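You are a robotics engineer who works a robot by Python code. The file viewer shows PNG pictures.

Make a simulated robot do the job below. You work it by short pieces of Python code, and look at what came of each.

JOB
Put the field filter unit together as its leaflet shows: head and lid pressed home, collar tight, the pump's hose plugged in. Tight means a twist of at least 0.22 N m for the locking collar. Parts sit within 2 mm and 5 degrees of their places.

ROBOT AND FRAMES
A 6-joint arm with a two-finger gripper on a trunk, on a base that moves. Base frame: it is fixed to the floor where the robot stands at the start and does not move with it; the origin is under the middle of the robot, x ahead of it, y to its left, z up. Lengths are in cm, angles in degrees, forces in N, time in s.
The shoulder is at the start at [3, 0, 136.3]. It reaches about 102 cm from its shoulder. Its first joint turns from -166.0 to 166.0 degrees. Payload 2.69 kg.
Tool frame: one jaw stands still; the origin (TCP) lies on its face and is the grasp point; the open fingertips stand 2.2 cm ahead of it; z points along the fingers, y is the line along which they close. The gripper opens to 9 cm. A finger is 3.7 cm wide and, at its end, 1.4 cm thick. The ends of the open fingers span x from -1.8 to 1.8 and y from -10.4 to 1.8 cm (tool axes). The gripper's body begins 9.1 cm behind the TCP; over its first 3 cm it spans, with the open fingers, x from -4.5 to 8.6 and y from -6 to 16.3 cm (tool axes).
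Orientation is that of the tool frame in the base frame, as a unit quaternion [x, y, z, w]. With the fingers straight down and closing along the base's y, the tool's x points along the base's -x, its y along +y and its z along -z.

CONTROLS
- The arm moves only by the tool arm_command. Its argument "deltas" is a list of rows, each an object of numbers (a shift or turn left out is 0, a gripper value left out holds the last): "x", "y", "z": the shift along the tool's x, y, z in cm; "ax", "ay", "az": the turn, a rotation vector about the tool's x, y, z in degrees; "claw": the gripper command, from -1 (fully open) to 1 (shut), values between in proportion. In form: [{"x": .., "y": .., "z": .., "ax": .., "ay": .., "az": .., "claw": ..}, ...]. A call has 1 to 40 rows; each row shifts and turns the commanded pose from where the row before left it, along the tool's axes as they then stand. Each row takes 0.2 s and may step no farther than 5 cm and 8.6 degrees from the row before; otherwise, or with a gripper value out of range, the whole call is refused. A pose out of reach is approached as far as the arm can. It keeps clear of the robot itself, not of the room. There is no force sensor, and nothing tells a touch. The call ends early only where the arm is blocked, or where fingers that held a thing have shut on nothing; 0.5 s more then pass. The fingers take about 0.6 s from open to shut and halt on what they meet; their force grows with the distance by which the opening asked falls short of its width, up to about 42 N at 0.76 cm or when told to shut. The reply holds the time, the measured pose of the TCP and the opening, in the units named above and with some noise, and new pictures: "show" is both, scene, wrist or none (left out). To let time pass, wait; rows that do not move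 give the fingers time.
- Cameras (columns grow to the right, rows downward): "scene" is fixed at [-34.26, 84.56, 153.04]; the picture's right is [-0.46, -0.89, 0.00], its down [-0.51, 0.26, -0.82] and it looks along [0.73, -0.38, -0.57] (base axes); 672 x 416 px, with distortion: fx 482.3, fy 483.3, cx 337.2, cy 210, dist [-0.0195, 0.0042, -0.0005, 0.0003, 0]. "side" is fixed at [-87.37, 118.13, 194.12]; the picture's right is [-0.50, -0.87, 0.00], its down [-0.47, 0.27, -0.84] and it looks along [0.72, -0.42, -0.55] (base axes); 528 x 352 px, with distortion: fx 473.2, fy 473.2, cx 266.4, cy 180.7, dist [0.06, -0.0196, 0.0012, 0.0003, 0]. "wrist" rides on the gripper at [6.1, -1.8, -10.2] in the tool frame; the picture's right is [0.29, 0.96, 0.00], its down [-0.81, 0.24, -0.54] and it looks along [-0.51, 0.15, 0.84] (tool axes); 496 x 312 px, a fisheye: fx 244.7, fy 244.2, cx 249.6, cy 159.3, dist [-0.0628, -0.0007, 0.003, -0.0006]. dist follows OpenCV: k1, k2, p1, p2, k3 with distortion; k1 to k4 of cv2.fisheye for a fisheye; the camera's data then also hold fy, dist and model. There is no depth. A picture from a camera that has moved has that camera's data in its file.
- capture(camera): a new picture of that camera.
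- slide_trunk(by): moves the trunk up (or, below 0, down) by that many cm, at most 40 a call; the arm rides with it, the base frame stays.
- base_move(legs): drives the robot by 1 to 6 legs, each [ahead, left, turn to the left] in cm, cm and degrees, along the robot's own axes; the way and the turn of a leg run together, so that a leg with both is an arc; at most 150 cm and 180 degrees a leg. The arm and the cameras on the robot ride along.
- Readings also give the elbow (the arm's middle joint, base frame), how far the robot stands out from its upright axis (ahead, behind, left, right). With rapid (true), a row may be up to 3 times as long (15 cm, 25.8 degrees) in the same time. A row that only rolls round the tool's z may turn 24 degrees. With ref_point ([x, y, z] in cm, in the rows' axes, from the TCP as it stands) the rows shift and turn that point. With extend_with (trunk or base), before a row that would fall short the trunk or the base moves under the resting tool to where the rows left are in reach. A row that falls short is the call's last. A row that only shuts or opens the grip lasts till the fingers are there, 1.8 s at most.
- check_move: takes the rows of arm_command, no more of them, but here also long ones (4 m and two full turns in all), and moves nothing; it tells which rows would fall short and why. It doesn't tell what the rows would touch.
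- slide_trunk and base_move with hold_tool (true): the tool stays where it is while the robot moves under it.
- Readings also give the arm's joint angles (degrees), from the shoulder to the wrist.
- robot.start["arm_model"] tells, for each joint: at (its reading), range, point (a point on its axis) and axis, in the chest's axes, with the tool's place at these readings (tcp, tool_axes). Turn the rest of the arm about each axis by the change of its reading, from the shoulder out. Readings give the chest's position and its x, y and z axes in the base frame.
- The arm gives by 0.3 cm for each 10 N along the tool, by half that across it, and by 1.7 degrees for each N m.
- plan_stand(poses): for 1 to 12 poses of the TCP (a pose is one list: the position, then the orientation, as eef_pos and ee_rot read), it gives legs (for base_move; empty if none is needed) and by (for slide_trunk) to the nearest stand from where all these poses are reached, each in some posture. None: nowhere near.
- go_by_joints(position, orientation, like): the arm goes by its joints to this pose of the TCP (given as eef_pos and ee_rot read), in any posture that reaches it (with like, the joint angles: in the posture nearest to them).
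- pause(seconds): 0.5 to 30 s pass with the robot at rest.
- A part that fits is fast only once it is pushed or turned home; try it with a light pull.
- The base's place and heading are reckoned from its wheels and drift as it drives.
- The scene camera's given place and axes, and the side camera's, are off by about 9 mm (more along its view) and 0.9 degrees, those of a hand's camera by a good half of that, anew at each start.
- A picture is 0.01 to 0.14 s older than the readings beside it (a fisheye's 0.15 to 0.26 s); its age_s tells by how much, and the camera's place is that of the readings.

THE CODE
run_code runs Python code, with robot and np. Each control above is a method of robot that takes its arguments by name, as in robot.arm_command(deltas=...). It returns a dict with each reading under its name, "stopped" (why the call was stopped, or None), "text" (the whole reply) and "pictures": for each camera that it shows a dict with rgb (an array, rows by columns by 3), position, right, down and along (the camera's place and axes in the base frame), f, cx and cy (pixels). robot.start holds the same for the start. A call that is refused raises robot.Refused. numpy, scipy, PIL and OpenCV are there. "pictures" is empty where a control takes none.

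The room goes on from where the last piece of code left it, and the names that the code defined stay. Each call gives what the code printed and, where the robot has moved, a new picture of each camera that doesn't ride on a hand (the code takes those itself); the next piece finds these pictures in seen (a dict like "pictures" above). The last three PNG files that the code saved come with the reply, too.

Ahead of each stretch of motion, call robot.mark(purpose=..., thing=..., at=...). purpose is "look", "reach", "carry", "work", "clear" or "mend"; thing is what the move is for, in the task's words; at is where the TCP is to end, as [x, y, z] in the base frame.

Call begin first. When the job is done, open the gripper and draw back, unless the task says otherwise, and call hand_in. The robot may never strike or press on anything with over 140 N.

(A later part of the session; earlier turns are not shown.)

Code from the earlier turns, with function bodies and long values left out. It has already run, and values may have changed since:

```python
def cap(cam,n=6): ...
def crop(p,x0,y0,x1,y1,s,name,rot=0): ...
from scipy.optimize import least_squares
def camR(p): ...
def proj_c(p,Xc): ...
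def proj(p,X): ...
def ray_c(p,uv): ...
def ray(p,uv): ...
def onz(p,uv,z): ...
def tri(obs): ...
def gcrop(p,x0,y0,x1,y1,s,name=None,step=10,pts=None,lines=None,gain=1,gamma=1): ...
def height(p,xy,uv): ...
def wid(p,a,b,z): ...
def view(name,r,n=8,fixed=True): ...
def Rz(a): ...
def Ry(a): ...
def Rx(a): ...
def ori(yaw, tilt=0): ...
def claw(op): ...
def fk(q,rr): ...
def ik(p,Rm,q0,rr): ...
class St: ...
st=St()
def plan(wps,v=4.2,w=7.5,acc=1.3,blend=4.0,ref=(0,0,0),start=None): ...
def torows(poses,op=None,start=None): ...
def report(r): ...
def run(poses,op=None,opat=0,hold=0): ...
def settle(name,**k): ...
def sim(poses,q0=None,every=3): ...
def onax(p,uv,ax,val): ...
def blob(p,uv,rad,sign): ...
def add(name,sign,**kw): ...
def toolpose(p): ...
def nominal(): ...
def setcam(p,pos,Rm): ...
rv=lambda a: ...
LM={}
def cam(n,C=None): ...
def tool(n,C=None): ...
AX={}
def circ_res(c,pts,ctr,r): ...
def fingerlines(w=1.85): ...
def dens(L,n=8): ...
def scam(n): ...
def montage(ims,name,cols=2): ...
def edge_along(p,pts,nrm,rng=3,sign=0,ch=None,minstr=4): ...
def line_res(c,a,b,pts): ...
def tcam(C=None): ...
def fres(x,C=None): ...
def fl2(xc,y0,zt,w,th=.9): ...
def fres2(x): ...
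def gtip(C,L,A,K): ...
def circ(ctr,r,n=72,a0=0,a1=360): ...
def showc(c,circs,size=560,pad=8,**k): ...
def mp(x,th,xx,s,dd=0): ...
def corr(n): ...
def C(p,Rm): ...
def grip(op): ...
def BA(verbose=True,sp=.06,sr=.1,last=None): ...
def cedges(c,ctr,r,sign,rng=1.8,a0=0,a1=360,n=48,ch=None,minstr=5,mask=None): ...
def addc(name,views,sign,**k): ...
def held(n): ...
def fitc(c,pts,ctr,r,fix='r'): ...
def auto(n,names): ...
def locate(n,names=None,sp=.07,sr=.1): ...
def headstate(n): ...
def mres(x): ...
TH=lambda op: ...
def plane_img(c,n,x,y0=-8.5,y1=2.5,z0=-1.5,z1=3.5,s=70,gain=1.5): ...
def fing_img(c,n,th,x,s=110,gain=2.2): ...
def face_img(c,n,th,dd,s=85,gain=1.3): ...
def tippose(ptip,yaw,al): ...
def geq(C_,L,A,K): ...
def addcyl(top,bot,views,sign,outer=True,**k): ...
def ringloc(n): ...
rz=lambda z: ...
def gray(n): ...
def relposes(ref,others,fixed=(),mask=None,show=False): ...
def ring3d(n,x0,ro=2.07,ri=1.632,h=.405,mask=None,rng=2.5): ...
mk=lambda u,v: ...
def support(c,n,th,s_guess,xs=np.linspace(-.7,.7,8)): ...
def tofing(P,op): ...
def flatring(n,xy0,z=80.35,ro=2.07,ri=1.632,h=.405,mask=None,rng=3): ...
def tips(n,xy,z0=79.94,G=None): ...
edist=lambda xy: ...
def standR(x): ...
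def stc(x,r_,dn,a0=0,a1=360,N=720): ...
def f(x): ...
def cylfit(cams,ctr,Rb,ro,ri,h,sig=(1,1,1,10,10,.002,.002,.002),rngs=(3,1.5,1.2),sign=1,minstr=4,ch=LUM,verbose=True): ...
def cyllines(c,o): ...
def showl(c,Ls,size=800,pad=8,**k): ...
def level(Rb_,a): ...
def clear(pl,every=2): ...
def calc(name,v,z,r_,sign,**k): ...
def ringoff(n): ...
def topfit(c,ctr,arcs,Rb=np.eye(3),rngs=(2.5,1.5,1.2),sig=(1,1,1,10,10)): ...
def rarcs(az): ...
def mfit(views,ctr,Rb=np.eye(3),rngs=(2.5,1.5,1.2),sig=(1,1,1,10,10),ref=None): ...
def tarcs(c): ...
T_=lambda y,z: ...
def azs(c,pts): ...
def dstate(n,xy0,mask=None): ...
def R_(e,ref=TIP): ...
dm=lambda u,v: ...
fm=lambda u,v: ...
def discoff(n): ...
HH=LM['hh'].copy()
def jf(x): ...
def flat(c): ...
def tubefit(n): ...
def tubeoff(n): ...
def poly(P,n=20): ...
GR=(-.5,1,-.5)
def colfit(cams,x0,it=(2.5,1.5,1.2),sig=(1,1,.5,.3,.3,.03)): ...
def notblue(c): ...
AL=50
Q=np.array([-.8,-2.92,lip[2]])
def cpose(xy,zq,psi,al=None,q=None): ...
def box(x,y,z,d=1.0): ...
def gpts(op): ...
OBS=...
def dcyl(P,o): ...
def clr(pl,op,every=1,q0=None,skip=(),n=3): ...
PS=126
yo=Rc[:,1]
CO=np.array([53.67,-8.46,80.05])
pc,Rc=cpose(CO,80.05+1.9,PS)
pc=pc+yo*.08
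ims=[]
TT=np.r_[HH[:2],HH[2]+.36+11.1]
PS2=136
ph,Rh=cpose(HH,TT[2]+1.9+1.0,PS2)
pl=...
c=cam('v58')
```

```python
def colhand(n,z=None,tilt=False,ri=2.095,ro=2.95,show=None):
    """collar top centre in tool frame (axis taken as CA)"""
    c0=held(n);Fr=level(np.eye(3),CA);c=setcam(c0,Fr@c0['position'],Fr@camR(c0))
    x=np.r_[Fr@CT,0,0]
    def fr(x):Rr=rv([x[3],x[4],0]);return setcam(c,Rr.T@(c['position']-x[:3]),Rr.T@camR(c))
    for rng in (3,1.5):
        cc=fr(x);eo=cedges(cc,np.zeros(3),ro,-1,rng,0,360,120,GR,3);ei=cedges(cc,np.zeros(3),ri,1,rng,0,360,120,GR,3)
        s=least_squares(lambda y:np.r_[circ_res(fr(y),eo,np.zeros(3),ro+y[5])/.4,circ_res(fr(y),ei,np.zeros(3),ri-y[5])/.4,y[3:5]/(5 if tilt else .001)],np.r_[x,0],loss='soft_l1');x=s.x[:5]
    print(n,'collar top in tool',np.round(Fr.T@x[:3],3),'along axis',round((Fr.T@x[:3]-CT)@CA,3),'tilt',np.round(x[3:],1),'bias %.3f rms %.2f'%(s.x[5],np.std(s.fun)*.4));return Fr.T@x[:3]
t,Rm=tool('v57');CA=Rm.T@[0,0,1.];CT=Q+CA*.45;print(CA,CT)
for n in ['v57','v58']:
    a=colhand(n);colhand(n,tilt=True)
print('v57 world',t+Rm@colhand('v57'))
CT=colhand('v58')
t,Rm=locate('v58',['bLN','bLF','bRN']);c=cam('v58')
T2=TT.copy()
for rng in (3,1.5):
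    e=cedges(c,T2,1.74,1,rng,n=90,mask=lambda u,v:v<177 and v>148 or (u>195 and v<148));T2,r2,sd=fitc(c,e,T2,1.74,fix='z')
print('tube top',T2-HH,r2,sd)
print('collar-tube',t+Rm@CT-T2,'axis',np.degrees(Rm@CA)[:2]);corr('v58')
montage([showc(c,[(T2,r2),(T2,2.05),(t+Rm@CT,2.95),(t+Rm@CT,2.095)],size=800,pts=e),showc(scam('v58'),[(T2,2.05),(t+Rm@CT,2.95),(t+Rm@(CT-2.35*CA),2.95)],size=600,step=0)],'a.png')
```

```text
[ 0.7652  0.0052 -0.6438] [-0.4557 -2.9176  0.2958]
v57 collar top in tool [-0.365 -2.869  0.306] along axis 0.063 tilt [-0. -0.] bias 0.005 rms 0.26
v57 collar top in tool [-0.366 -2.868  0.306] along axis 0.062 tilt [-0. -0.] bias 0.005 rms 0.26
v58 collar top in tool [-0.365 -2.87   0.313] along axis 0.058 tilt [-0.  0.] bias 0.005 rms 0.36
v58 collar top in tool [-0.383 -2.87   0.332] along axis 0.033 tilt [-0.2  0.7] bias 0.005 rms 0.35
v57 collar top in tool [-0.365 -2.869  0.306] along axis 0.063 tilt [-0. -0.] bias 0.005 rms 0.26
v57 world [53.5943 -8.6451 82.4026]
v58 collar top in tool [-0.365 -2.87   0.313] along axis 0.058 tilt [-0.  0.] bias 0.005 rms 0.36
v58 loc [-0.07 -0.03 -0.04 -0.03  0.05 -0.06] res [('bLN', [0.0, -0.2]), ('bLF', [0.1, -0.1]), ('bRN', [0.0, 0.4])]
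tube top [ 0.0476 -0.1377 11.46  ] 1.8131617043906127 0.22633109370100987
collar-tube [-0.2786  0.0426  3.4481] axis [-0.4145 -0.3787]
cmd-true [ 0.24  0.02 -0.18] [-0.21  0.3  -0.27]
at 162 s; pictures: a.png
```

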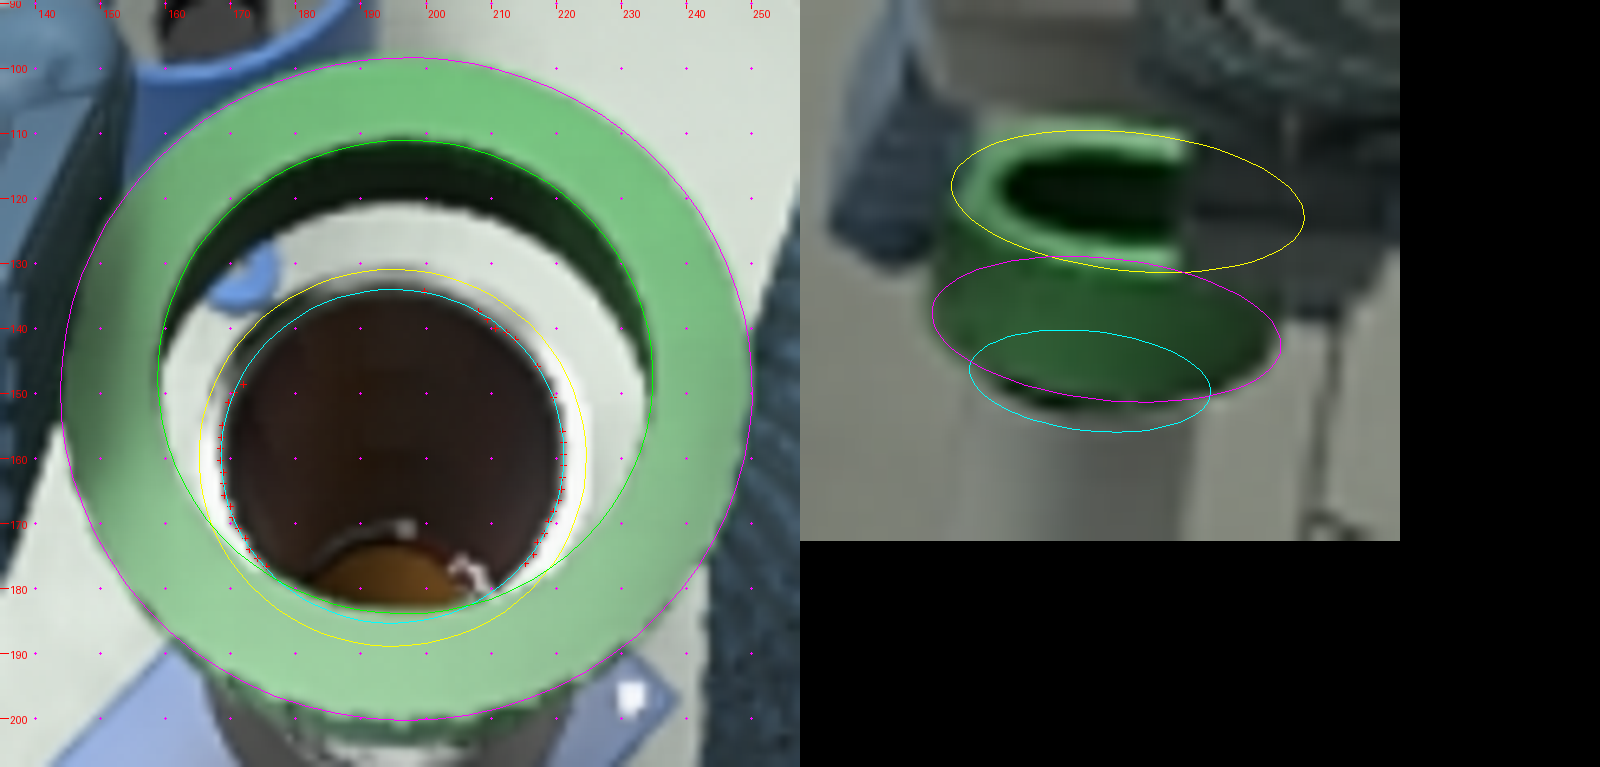

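```python
Rk=level(ori(PS2,-AL),CA)
def kpose(top,dpsi=0):
    Rm=Rz(dpsi)@Rk;return np.array(top,float)-Rm@CT,Rm
T2=TT+[.02,-.11,0]
pl=plan([C(*kpose(T2+[0,0,2.8])),C(*kpose(T2+[-.08,0,1.0]))],v=1.2,acc=.5,blend=.3)
run(pl)
p=settle('v59')
def coff(n):
    global T2
    t,Rm=locate(n,['bLN','bLF','bRN']);c=cam(n);colhand(n)
    T3=T2.copy()
    for rng in (3,1.5):
        e=cedges(c,T3,1.78,1,rng,n=90,mask=lambda u,v:v<176);T3,r2,sd=fitc(c,e,T3,1.74,fix='z')
    print('tube top',T3-HH,r2,sd)
    print('collar-tube',t+Rm@CT-T3,'axis',np.degrees(Rm@CA)[:2]);corr(n)
    montage([showc(c,[(T3,r2),(T3,2.05),(t+Rm@CT,2.095),(np.r_[(t+Rm@CT)[:2],T3[2]],2.095)],size=700,pts=e,pad=12),showc(c,[(t+Rm@CT,2.6)],size=700,pad=3,step=0)],'a.png');return T3
T3=coff('v59')
```

```text
t 163.7 pos [50.82, 5.0, 103.09] err [-0.05  0.01  0.1 ] rot err [ 0.32 -0.3   0.14] open 5.76 q [21.6, 12.9, 0.0, 137.7, -134.5, 25.2, -27.5]  
v59 pos [50.85, 5.0, 103.09] err [-0.02  0.01  0.1 ] rot [ 0.09 -0.42 -0.01] open 5.76
v59 loc [-0.06  0.03 -0.    0.02  0.04 -0.01] res [('bLN', [0.0, -0.1]), ('bLF', [-0.1, 0.0]), ('bRN', [0.1, 0.1])]
v59 collar top in tool [-0.363 -2.866  0.292] along axis 0.016 tilt [-0.  0.] bias 0.002 rms 0.34
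tube top [ 0.0855 -0.1594 11.46  ] 1.8248376112358167 0.2876342995313084
collar-tube [ 0.0001 -0.0012  0.9327] axis [-0.0202 -0.0163]
cmd-true [ 0.1   0.06 -0.11] [-0.23  0.32 -0.05]
at 164 s; pictures: scene, side, a.png
```

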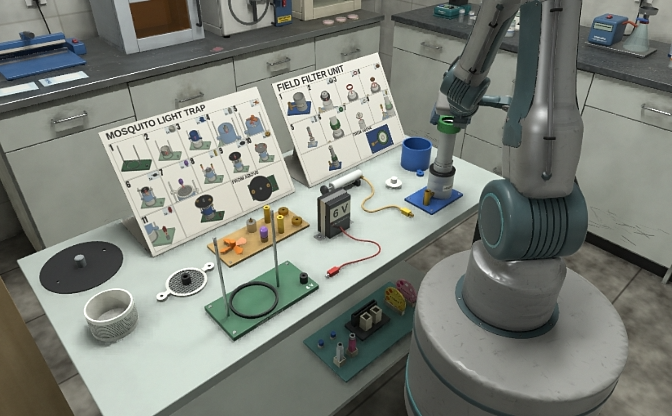

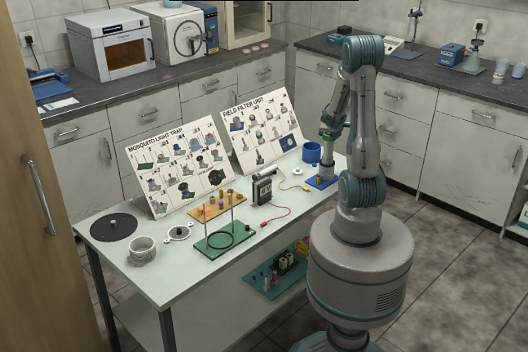

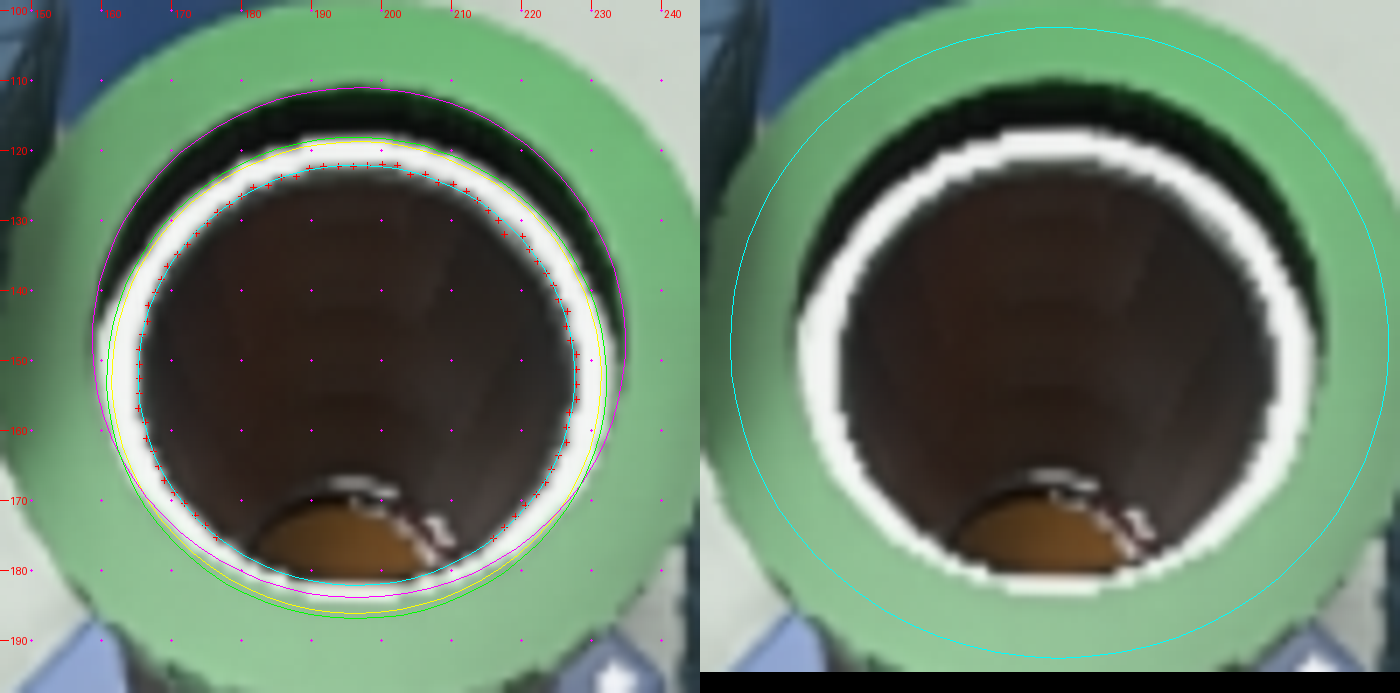

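```python
run(plan([(st.p+[0,0,-.9],st.R)],v=.4,acc=.3))
p=settle('v60');T3=coff('v60')
```

```text
t 165.2 pos [51.02, 5.13, 102.24] err [0.15 0.14 0.15] rot err [ 0.32 -0.3   0.14] open 5.76 q [21.3, 14.2, 0.0, 138.0, -136.3, 26.4, -25.2]  
v60 pos [50.99, 5.11, 102.24] err [0.12 0.12 0.15] rot [ 0.23 -0.43  0.07] open 5.76
v60 loc [-0.08 -0.05 -0.02 -0.04  0.06 -0.05] res [('bLN', [0.0, 0.0]), ('bLF', [0.1, -0.2]), ('bRN', [0.1, 0.3])]
v60 collar top in tool [-0.325 -2.847  0.28 ] along axis 0.053 tilt [-0. -0.] bias -0.007 rms 0.46
tube top [ 0.1788 -0.1107 11.46  ] 1.8312774750297194 0.3141384900670126
collar-tube [-0.0116  0.0875  0.0334] axis [-0.0045 -0.0256]
cmd-true [ 0.02 -0.07 -0.11] [-0.24  0.31 -0.05]
at 166 s; pictures: scene, side, a.png
```

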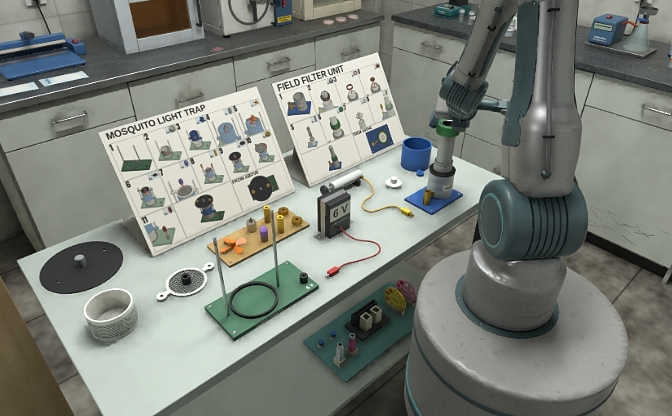

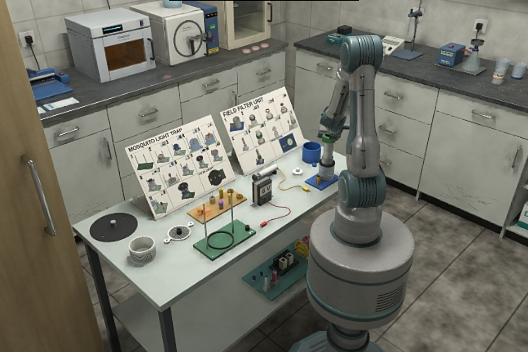

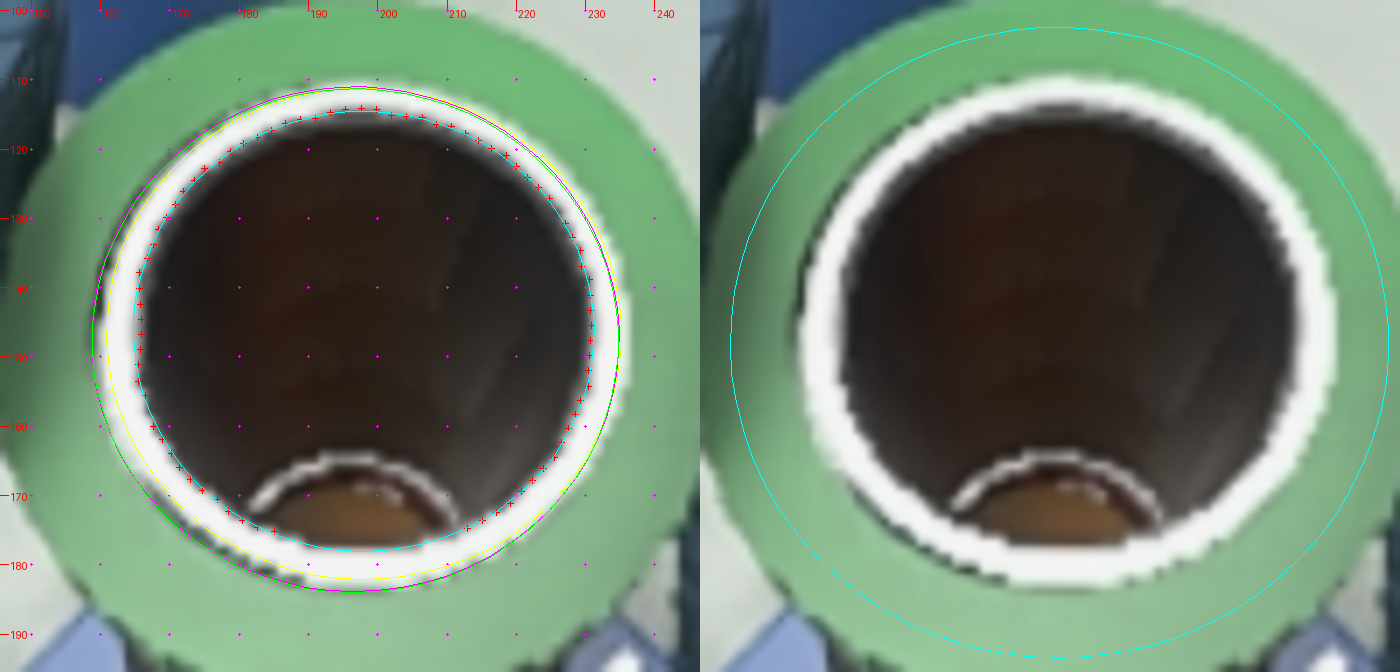

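```python
pl=plan([C(*kpose(np.r_[HH[:2]+[.02,-.04],100.0])),C(*kpose(np.r_[HH[:2]+[-.03,0],93.15]))],v=1.2,acc=.4,blend=.5)
clr(pl,5.76,every=3,n=5)
run(pl)
p=settle('v61');c=cam('v61');t,Rm=tool('v61')
gcrop(c,0,0,496,312,2.4,name='a.png',step=50,lines=[proj(c,circ(TT,2.05)),proj(c,circ(t+Rm@CT,2.95)),proj(c,circ(HH+[0,0,-1.4],3.46))],pts=proj(c,np.array([LM[k] for k in ['bLN','bLF','bRN','bRF','ear']])))
gcrop(scam('v61'),410,100,480,210,8,name='b.png',step=0)
print(t+Rm@CT-HH)
```

```text
0 [ 50.8   5.  101.8] [  21.   15.  137. -136.   27.  -25.]  [(0.8, 'fix', 'tube'), (0.8, 'mov', 'tube'), (7.5, 'body', 'tube'), (8.2, 'fix', 'boss'), (8.4, 'mov', 'boss')]
3 [50.7  5.  99. ] [  22.   20.  138. -143.   30.  -18.]  [(0.5, 'mov', 'tube'), (0.8, 'fix', 'tube'), (5.4, 'fix', 'boss'), (5.5, 'mov', 'boss'), (5.7, 'body', 'tube')]
6 [50.7  5.  95.4] [  22.   25.  139. -148.   35.  -12.]  [(0.5, 'mov', 'tube'), (0.8, 'fix', 'tube'), (1.9, 'fix', 'boss'), (2.0, 'mov', 'boss'), (3.4, 'body', 'tube')]
9 [50.7  5.  93.5] [  22.   28.  138. -150.   38.   -9.]  [(0.4, 'mov', 'boss'), (0.5, 'mov', 'tube'), (0.6, 'fix', 'boss'), (0.8, 'fix', 'tube'), (2.0, 'fix', 'flask')]
t 168.0 pos [50.55, 5.12, 93.64] err [-0.13  0.11  0.1 ] rot err [ 0.29 -0.34  0.31] open 5.76 q [21.7, 27.4, 0.0, 139.6, -151.6, 38.4, -8.3]  
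v61 pos [50.54, 5.12, 93.66] err [-0.14  0.11  0.12] rot [ 0.23 -0.27  0.25] open 5.76
[-0.1637  0.0196  2.9965]
at 169 s; pictures: scene, side, a.png, b.png
```

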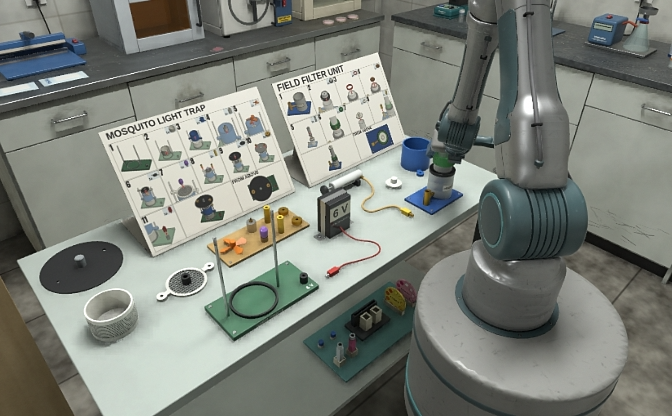

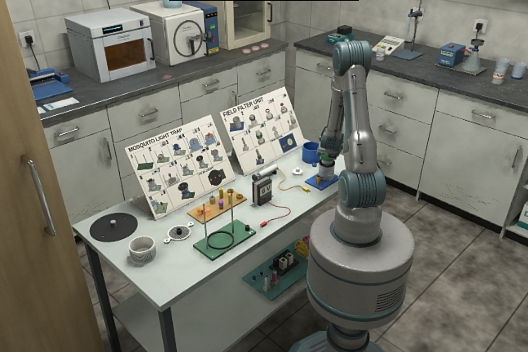

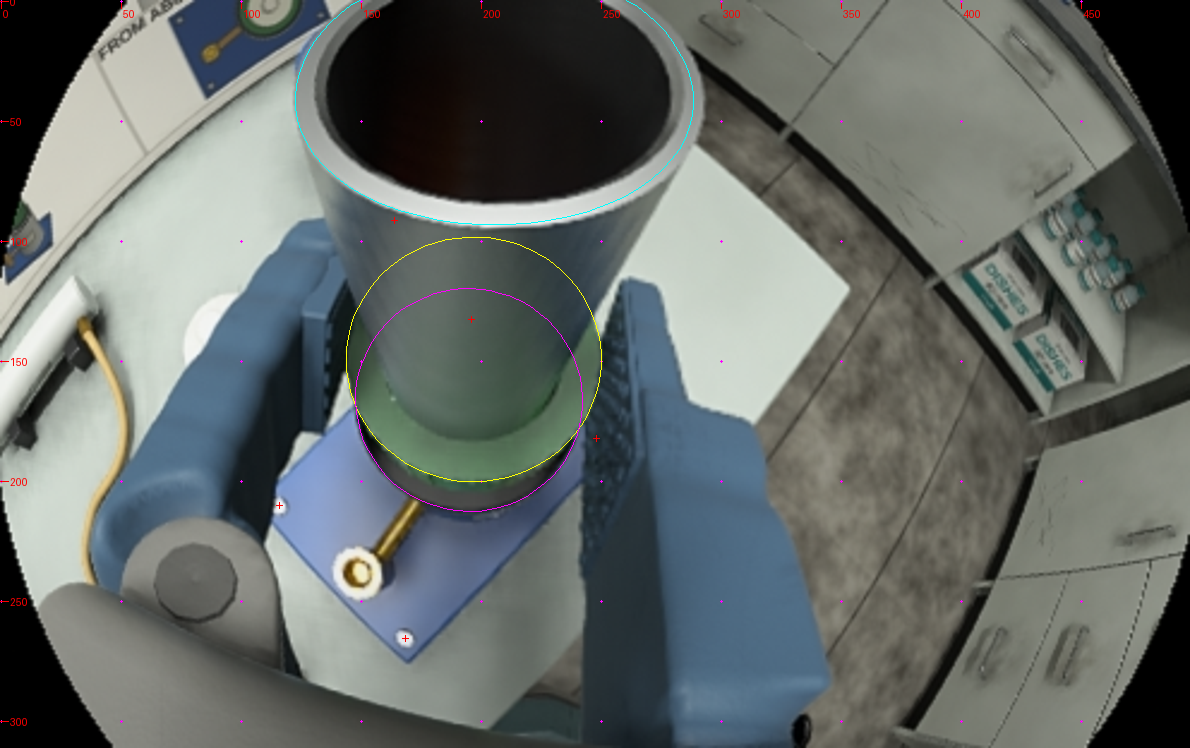

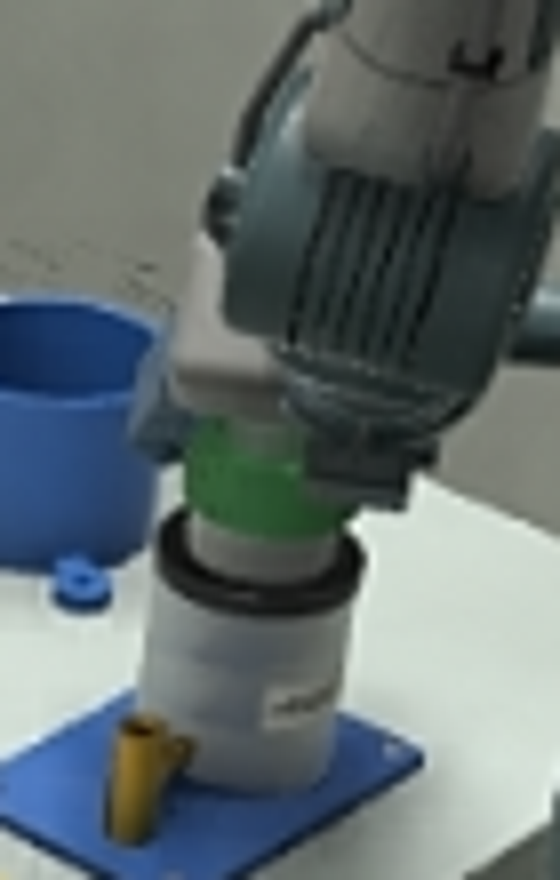

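```python
def kloc(n,names=('bLN','bLF'),show=True):
    locate(n,list(names));c=cam(n);d=c['position'][:2]-HH[:2];az=np.degrees(np.arctan2(d[1],d[0]))
    t,Rm=tool(n);x=t+Rm@CT-HH;print('collar top-HH',np.round(x,2),'axis',np.round(np.degrees(Rm@CA)[:2],2));corr(n)
    T3=TT.copy()
    for rng in (7,3,2):
        e=np.r_[cedges(c,T3,2.07,-1,rng,az-55,az+55,40),cedges(c,T3,2.07,-1,rng,az+70,az+130,20)];T3,_,sd=fitc(c,e,T3,2.07)
    print('tube top-HH',np.round(T3-HH,2),round(sd,2))
    if show: gcrop(c,100,0,320,290,3.6,name='a.png',step=0,lines=[proj(c,circ(T3,2.07)),proj(c,circ(t+Rm@CT,2.95)),proj(c,circ(HH+[0,0,-1.4],3.44)),proj(c,circ(np.r_[AX['port'],84.97],.92))])
    return x
x=kloc('v61')
```

```text
v61 loc [ 0.05 -0.04  0.03 -0.   -0.03  0.01] res [('bLN', [0.2, -0.0]), ('bLF', [-0.2, -0.1])]
collar top-HH [-0.11 -0.02  3.03] axis [-0.03 -0.01]
cmd-true [ 0.09 -0.05 -0.19] [-0.25  0.34 -0.29]
tube top-HH [-0.04 -0.03 11.6 ] 0.19
at 169 s; pictures: a.png
```

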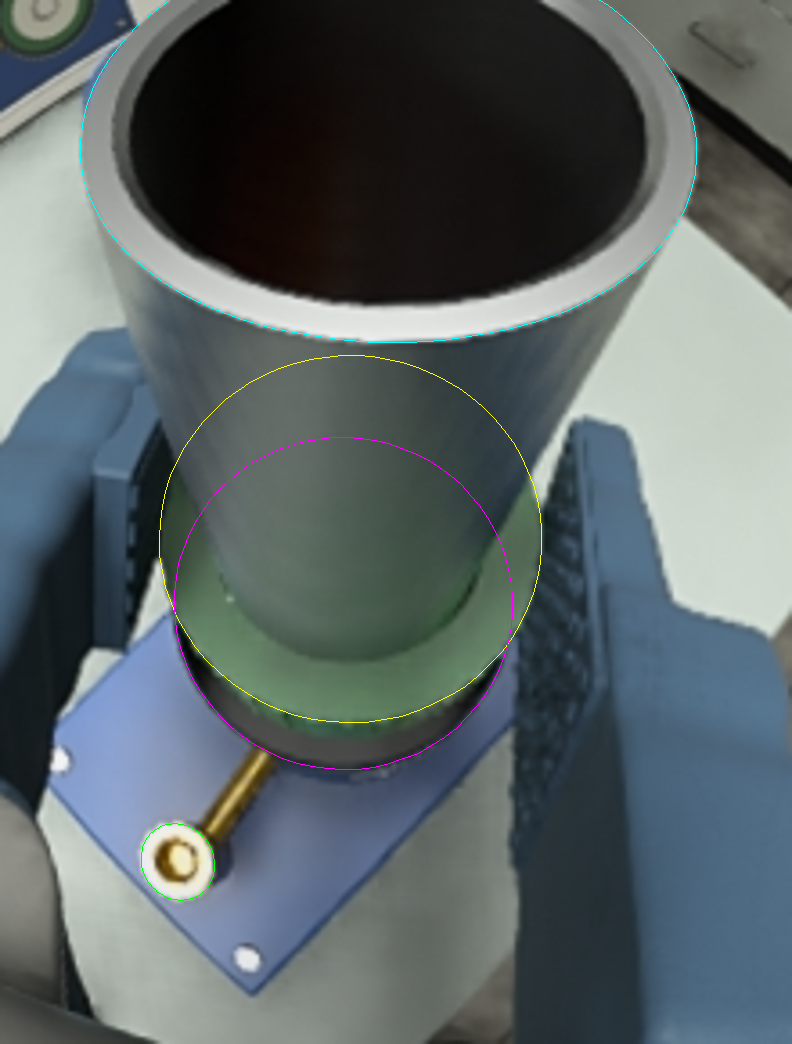

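```python
pl=plan([C(*kpose(HH+[0,0,2.8])),C(*kpose(HH+[0,0,1.9]))],v=.5,acc=.3,blend=.1)
run(pl)
p=settle('v62');x=kloc('v62')
gcrop(scam('v62'),420,140,470,190,14,name='b.png',step=0)
```

```text
t 169.7 pos [50.78, 5.1, 92.75] err [-0.    0.07  0.34] rot err [ 0.03 -0.48  0.16] open 5.76 q [21.3, 29.1, 0.0, 139.2, -151.2, 39.7, -7.7]  
v62 pos [50.78, 5.1, 92.75] err [-0.    0.07  0.34] rot [ 0.18 -0.44 -0.08] open 5.76
v62 loc [-0.02  0.02  0.1   0.04 -0.01  0.06] res [('bLN', [0.5, 0.1]), ('bLF', [-0.6, -0.0])]
collar top-HH [0.07 0.01 2.16] axis [-0.13  0.11]
cmd-true [ 0.03 -0.07 -0.45] [-0.15  0.47 -0.1 ]
tube top-HH [ 0.01 -0.01 11.63] 0.12
at 170 s; pictures: scene, side, a.png, b.png
```

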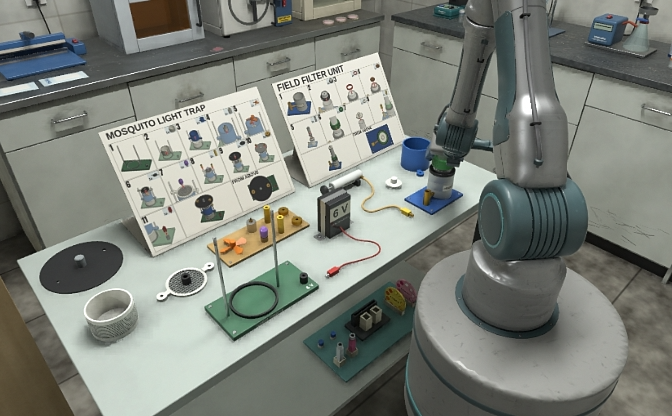

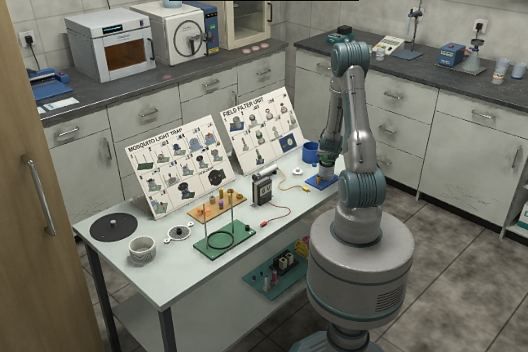

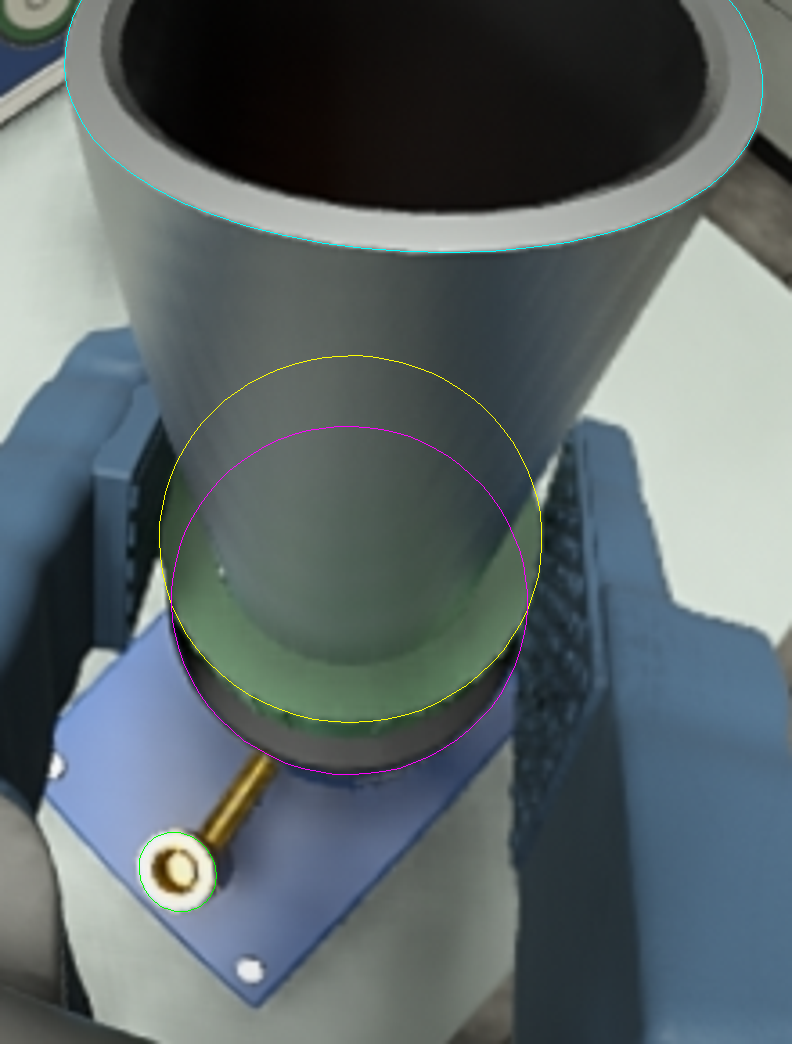

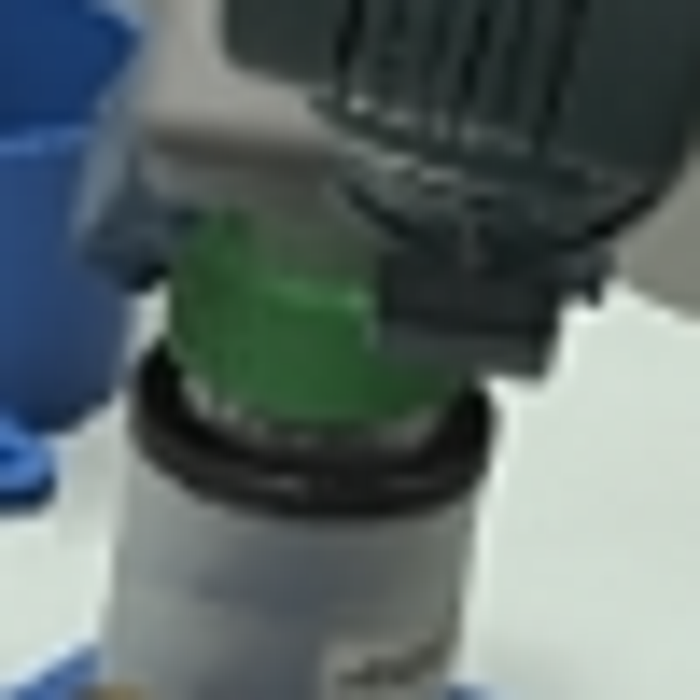

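```python
st.dp=np.array([.04,-.05,-.17]);st.dR=rv([-.15,.35,-.05])
st.psi=0;st.h=1.88
def turn(dpsi,h1,w=7.5,acc=2.5,xy=(0,0)):
    n=1
    while True:
        k=np.arange(n);sp=np.minimum(w,np.minimum((k+.7)*acc,(n-k-.3)*acc))
        if sp.sum()>=abs(dpsi):break
        n+=1
    f=np.cumsum(sp)/sp.sum()
    return [C(*kpose(HH+[xy[0],xy[1],st.h+(h1-st.h)*a],st.psi+dpsi*a)) for a in f]
full=turn(-330,1.0);clr(full,5.76,every=4,n=3,skip=(('mov','tube'),('fix','tube'),'boss'))
rows=torows(full[1::2]);print(robot.check_move(deltas=rows)['text'])
print(np.round(C(*kpose(HH+[0,0,st.h]))[0]-st.p,2))
```

```text
0 [50.7  5.1 92.4] [  20.   30.  138. -148.   39.   -9.]  [(0.9, 'fix', 'flask'), (1.1, 'mov', 'flask'), (1.5, 'body', 'tube')]
4 [50.   6.2 92.3] [  10.   33.  130. -103.   44.  -23.]  [(0.9, 'fix', 'flask'), (1.0, 'mov', 'flask'), (1.4, 'body', 'tube')]
8 [49.9  7.7 92.3] [  6.  40. 114. -65.  57. -32.]  [(0.8, 'fix', 'flask'), (0.9, 'mov', 'flask'), (1.4, 'body', 'tube')]
12 [50.6  9.  92.2] [  8.  48.  95. -41.  75. -32.]  [(0.7, 'fix', 'flask'), (0.9, 'mov', 'flask'), (1.4, 'body', 'tube')]
16 [51.8  9.8 92.1] [ 13.  56.  77. -24.  92. -23.]  [(0.6, 'fix', 'flask'), (0.8, 'mov', 'flask'), (1.4, 'body', 'tube')]
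20 [53.2  9.9 92. ] [ 20.  62.  63.  -7. 104.  -8.]  [(0.5, 'fix', 'flask'), (0.7, 'mov', 'flask'), (1.4, 'body', 'tube')]
24 [54.6  9.3 91.9] [ 28.  64.  59.  10. 106.  11.]  [(0.5, 'fix', 'flask'), (0.7, 'mov', 'flask'), (1.4, 'body', 'tube')]
28 [55.4  8.1 91.9] [35. 60. 68. 26. 96. 27.]  [(0.4, 'fix', 'flask'), (0.6, 'mov', 'flask'), (1.3, 'body', 'tube')]
32 [55.6  6.6 91.8] [42. 53. 84. 42. 79. 37.]  [(0.3, 'fix', 'flask'), (0.5, 'mov', 'flask'), (1.2, 'body', 'tube')]
36 [54.9  5.3 91.7] [ 46.  45. 103.  61.  60.  38.]  [(0.2, 'fix', 'flask'), (0.4, 'mov', 'flask'), (1.2, 'body', 'tube')]
40 [53.7  4.4 91.6] [ 46.  38. 121.  94.  44.  29.]  [(0.1, 'fix', 'flask'), (0.3, 'mov', 'flask'), (1.1, 'body', 'tube')]
44 [52.3  4.3 91.5] [ 39.  33. 134. 142.  39.  10.]  [(0.1, 'fix', 'flask'), (0.2, 'mov', 'flask'), (1.0, 'body', 'tube')]
46 [52.   4.3 91.5] [ 36.  32. 136. 153.  39.   6.]  [(0.0, 'fix', 'flask'), (0.2, 'mov', 'flask'), (1.0, 'body', 'tube')]
every row is in reach
[-0.05 -0.    0.  ]
at 170 s; pictures: scene, side
```

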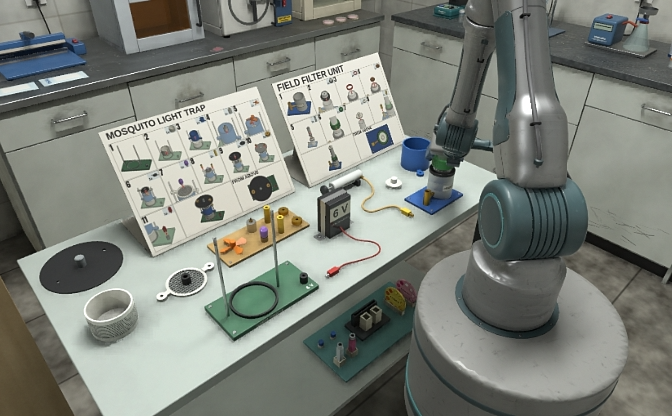

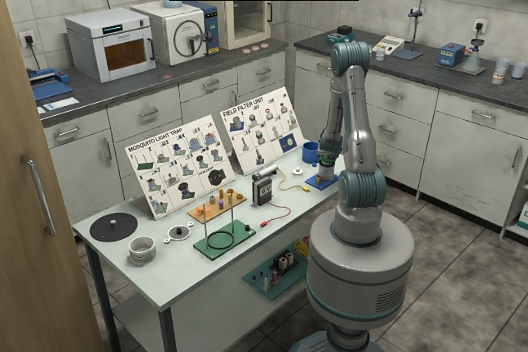

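```python
def doturn(dpsi,h1,**k):
    op=k.pop('op',None)
    pl=turn(dpsi,h1,**k);run(pl,op=op);st.psi+=dpsi;st.h=h1
def kmeas(n,show=True):
    # tube top in the tool frame gives the hand's height on the tube
    c0=held(n);Fr=level(np.eye(3),CA);c=setcam(c0,Fr@(c0['position']-CT),Fr@camR(c0));d=c['position'];az=np.degrees(np.arctan2(d[1],d[0]))
    t,Rm=tool(n);T3=Fr@(Rm.T@(HH+[0,0,11.6]-t)-CT)
    for rng in (12,6,3,2):
        e=np.r_[cedges(c,T3,2.07,-1,rng,az-55,az+55,40),cedges(c,T3,2.07,-1,rng,az+70,az+110,15)];T3,_,sd=fitc(c,e,T3,2.07)
    K=np.zeros(3)
    for rng in (3,1.5):
        e2=cedges(c,K,2.95,-1,rng,az-95,az+95,70,GR,2);K,_,sd2=fitc(c,e2,K,2.95,fix='both')
    print(n,'psi',st.psi,'cmd h',st.h,'tube top in grip frame',np.round(T3,3),'-> h %.3f'%(11.6-T3[2]),'sd %.2f'%sd,'| collar in grip',np.round(K,2),'| read',np.round(t+Rm@CT-HH,2))
    if show:
        a=gcrop(c,0,0,496,312,1.9,step=0,lines=[proj(c,circ(T3,2.07)),proj(c,circ(np.zeros(3),2.95))]);b=gcrop(c,140,140,255,220,8,step=0,gain=1.3);montage([a,b],'a.png',1)
    return T3
kmeas('v61',False);kmeas('v62',False)
robot.mark(purpose='work',thing='locking collar',at=[round(float(x),1) for x in full[-1][0]])
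doturn(-90,1.8)
p=settle('v63');kmeas('v63')
```

```text
v61 psi 0 cmd h 1.88 tube top in grip frame [-0.063 -0.041  8.579] -> h 3.021 sd 0.24 | collar in grip [0.05 0.01 0.  ] | read [-0.11 -0.02  3.03]
v62 psi 0 cmd h 1.88 tube top in grip frame [-0.006  0.055  9.478] -> h 2.122 sd 0.13 | collar in grip [0.06 0.02 0.  ] | read [0.07 0.01 2.16]
t 173.6 pos [50.73, 9.19, 92.79] err [0.06 0.1  0.46] rot err [-0.07 -0.09  0.18] open 5.76 q [8.3, 47.2, 0.0, 94.8, -39.5, 77.1, -30.9]  
v63 pos [50.73, 9.19, 92.79] err [0.06 0.1  0.46] rot [-0.15 -0.12  0.12] open 5.76
v63 psi -90 cmd h 1.8 tube top in grip frame [-0.136  0.058  9.57 ] -> h 2.030 sd 0.27 | collar in grip [0.03 0.01 0.  ] | read [ 0.09 -0.04  2.07]
at 174 s; pictures: scene, side, a.png
```

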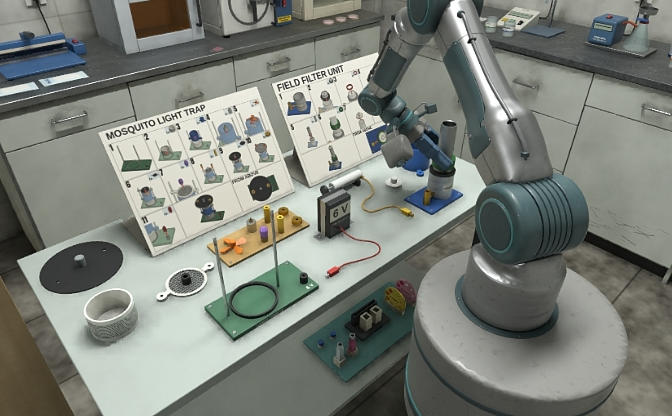

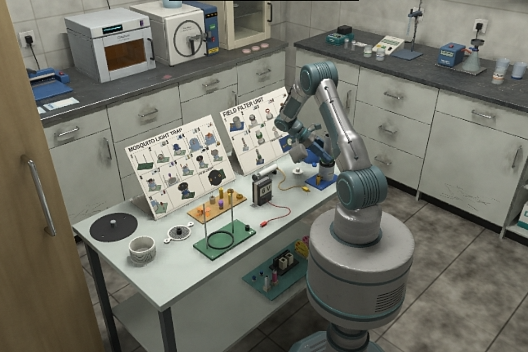

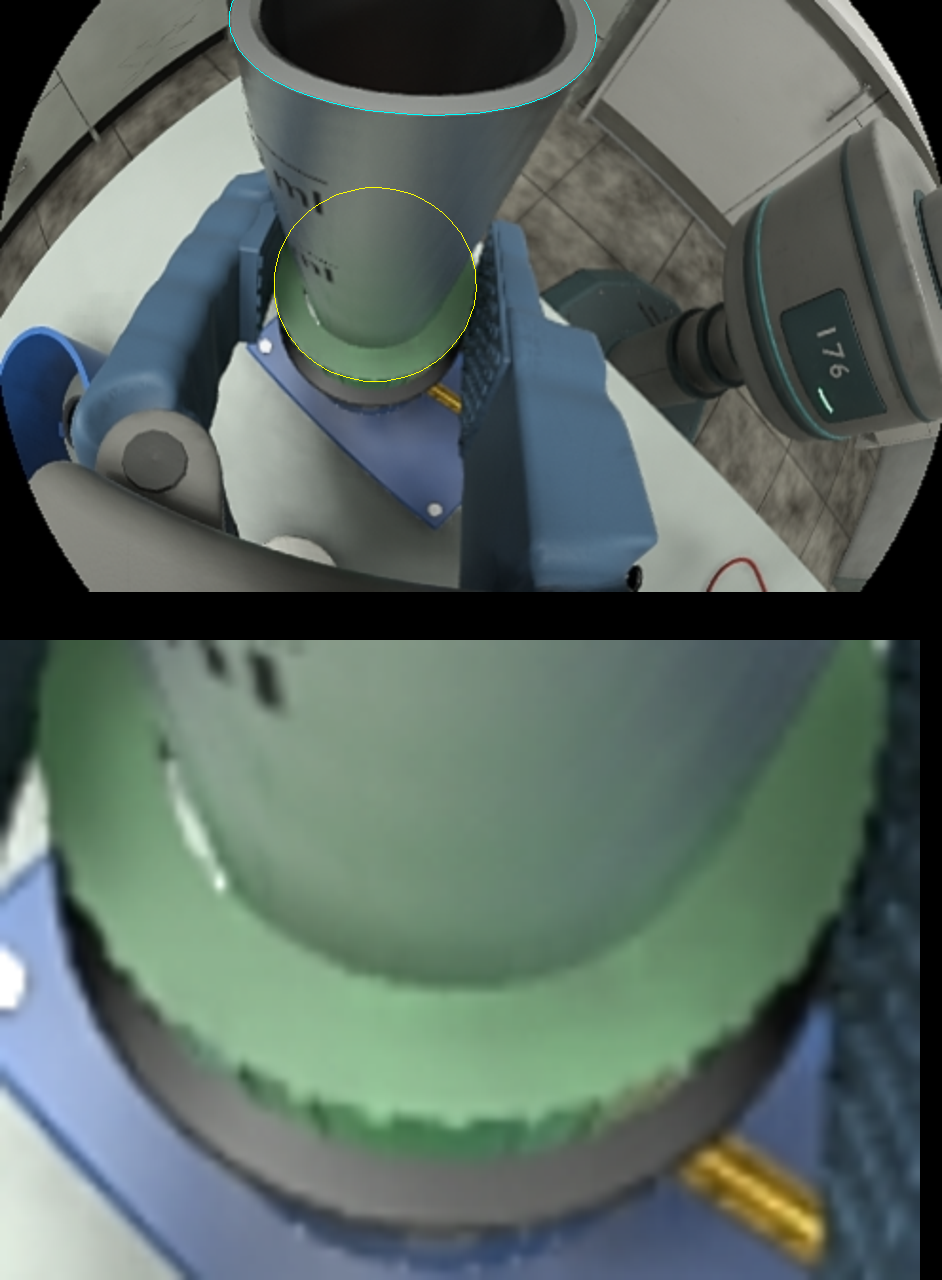

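```python
doturn(-120,1.78,op=5.45)
p=settle('v64');kmeas('v64')
gcrop(scam('v64'),410,100,490,200,9,name='b.png',step=0)
```

```text
t 178.1 pos [55.46, 7.88, 92.79] err [-0.02  0.    0.48] rot err [ 0.32 -0.38  0.03] open 5.82 q [36.3, 57.7, 0.0, 71.6, 28.5, 93.2, 28.2]  
v64 pos [55.46, 7.88, 92.79] err [-0.02  0.    0.48] rot [ 0.39 -0.35 -0.02] open 5.82
v64 psi -210 cmd h 1.78 tube top in grip frame [-0.131 -0.046  9.604] -> h 1.996 sd 0.18 | collar in grip [0.02 0.   0.  ] | read [ 0.06 -0.01  2.01]
at 179 s; pictures: scene, side, a.png, b.png
```

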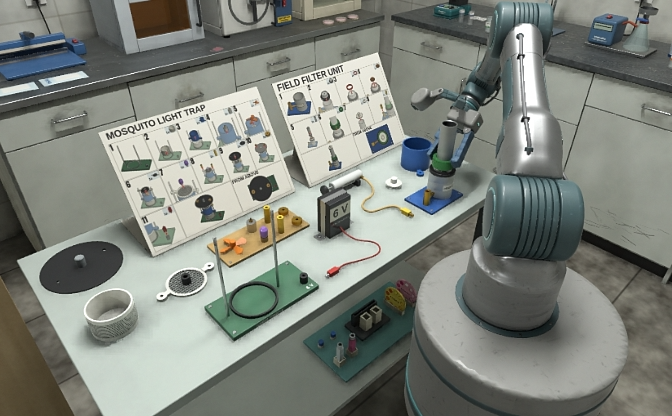

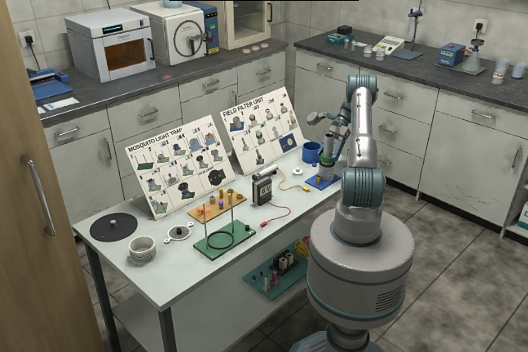

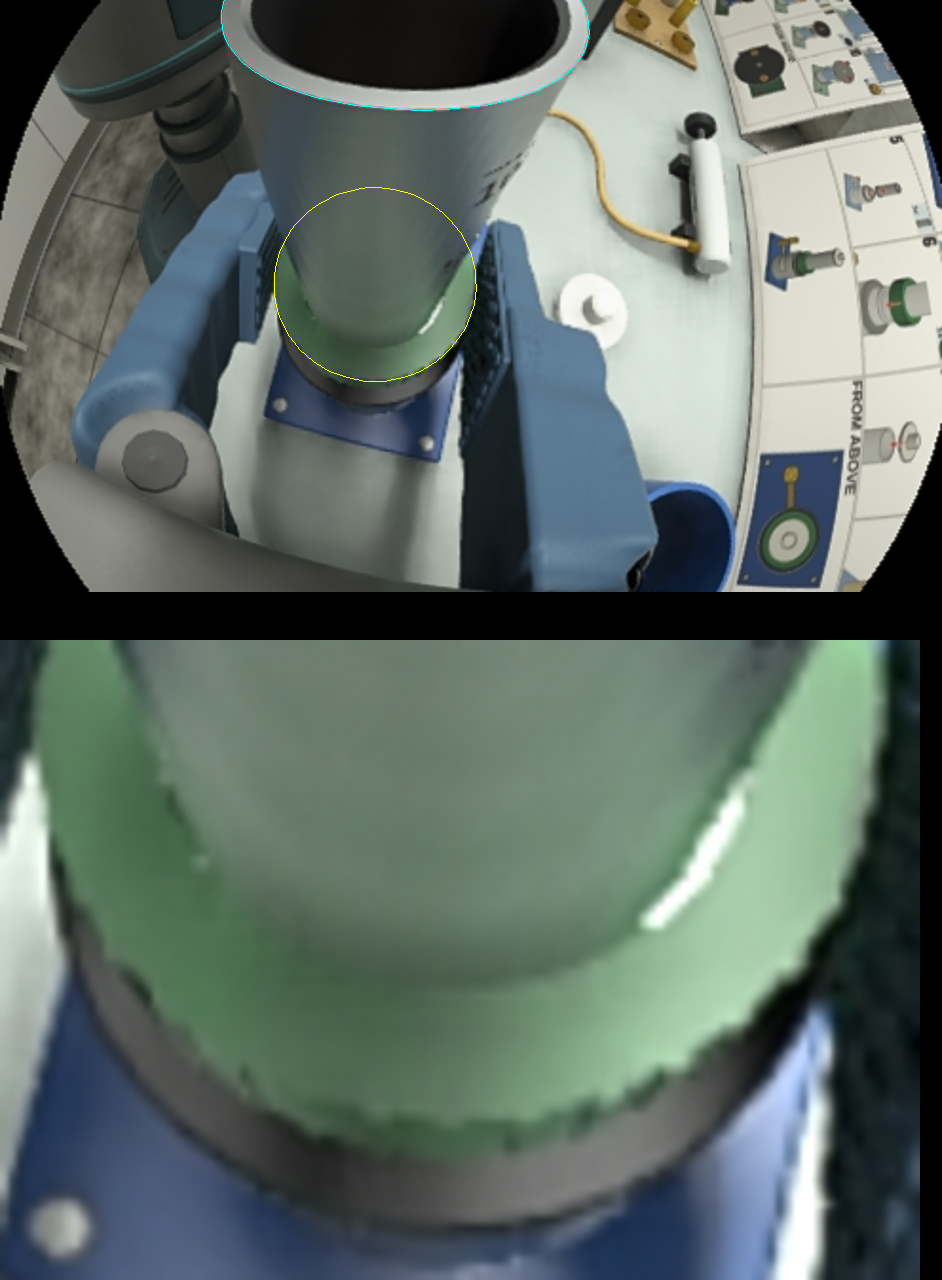

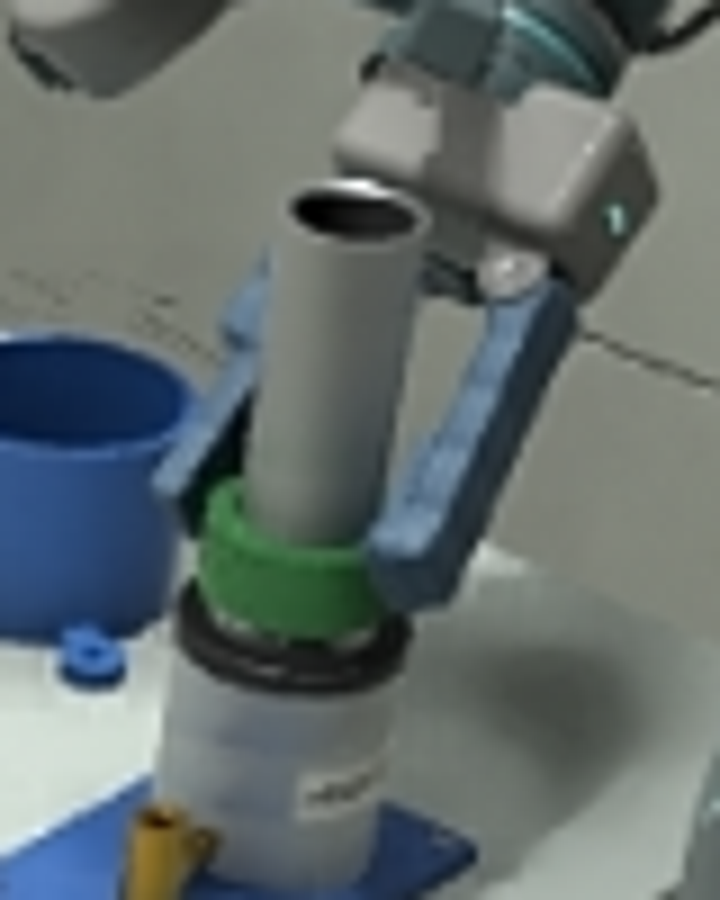

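```python
st.h=1.52
run([C(*kpose(HH+[0,0,st.h],st.psi))])
p=settle('v65');kmeas('v65',False)
c=cam('v64')
montage([gcrop(c,395,60,496,200,7,step=0).rotate(90,expand=True),gcrop(cam('v58'),5,25,125,155,6,step=0)],'a.png',1)
```

```text
t 179.0 pos [55.46, 7.88, 92.79] err [-0.02  0.    0.74] rot err [ 0.32 -0.38  0.03] open 5.82 q [36.3, 57.8, 0.0, 71.5, 28.5, 93.3, 28.3]  
v65 pos [55.46, 7.88, 92.79] err [-0.02  0.    0.74] rot [ 0.39 -0.32 -0.02] open 5.82
v65 psi -210 cmd h 1.52 tube top in grip frame [-0.129 -0.05   9.609] -> h 1.991 sd 0.20 | collar in grip [0.02 0.   0.  ] | read [ 0.06 -0.02  2.01]
at 180 s; pictures: scene, side, a.png
```

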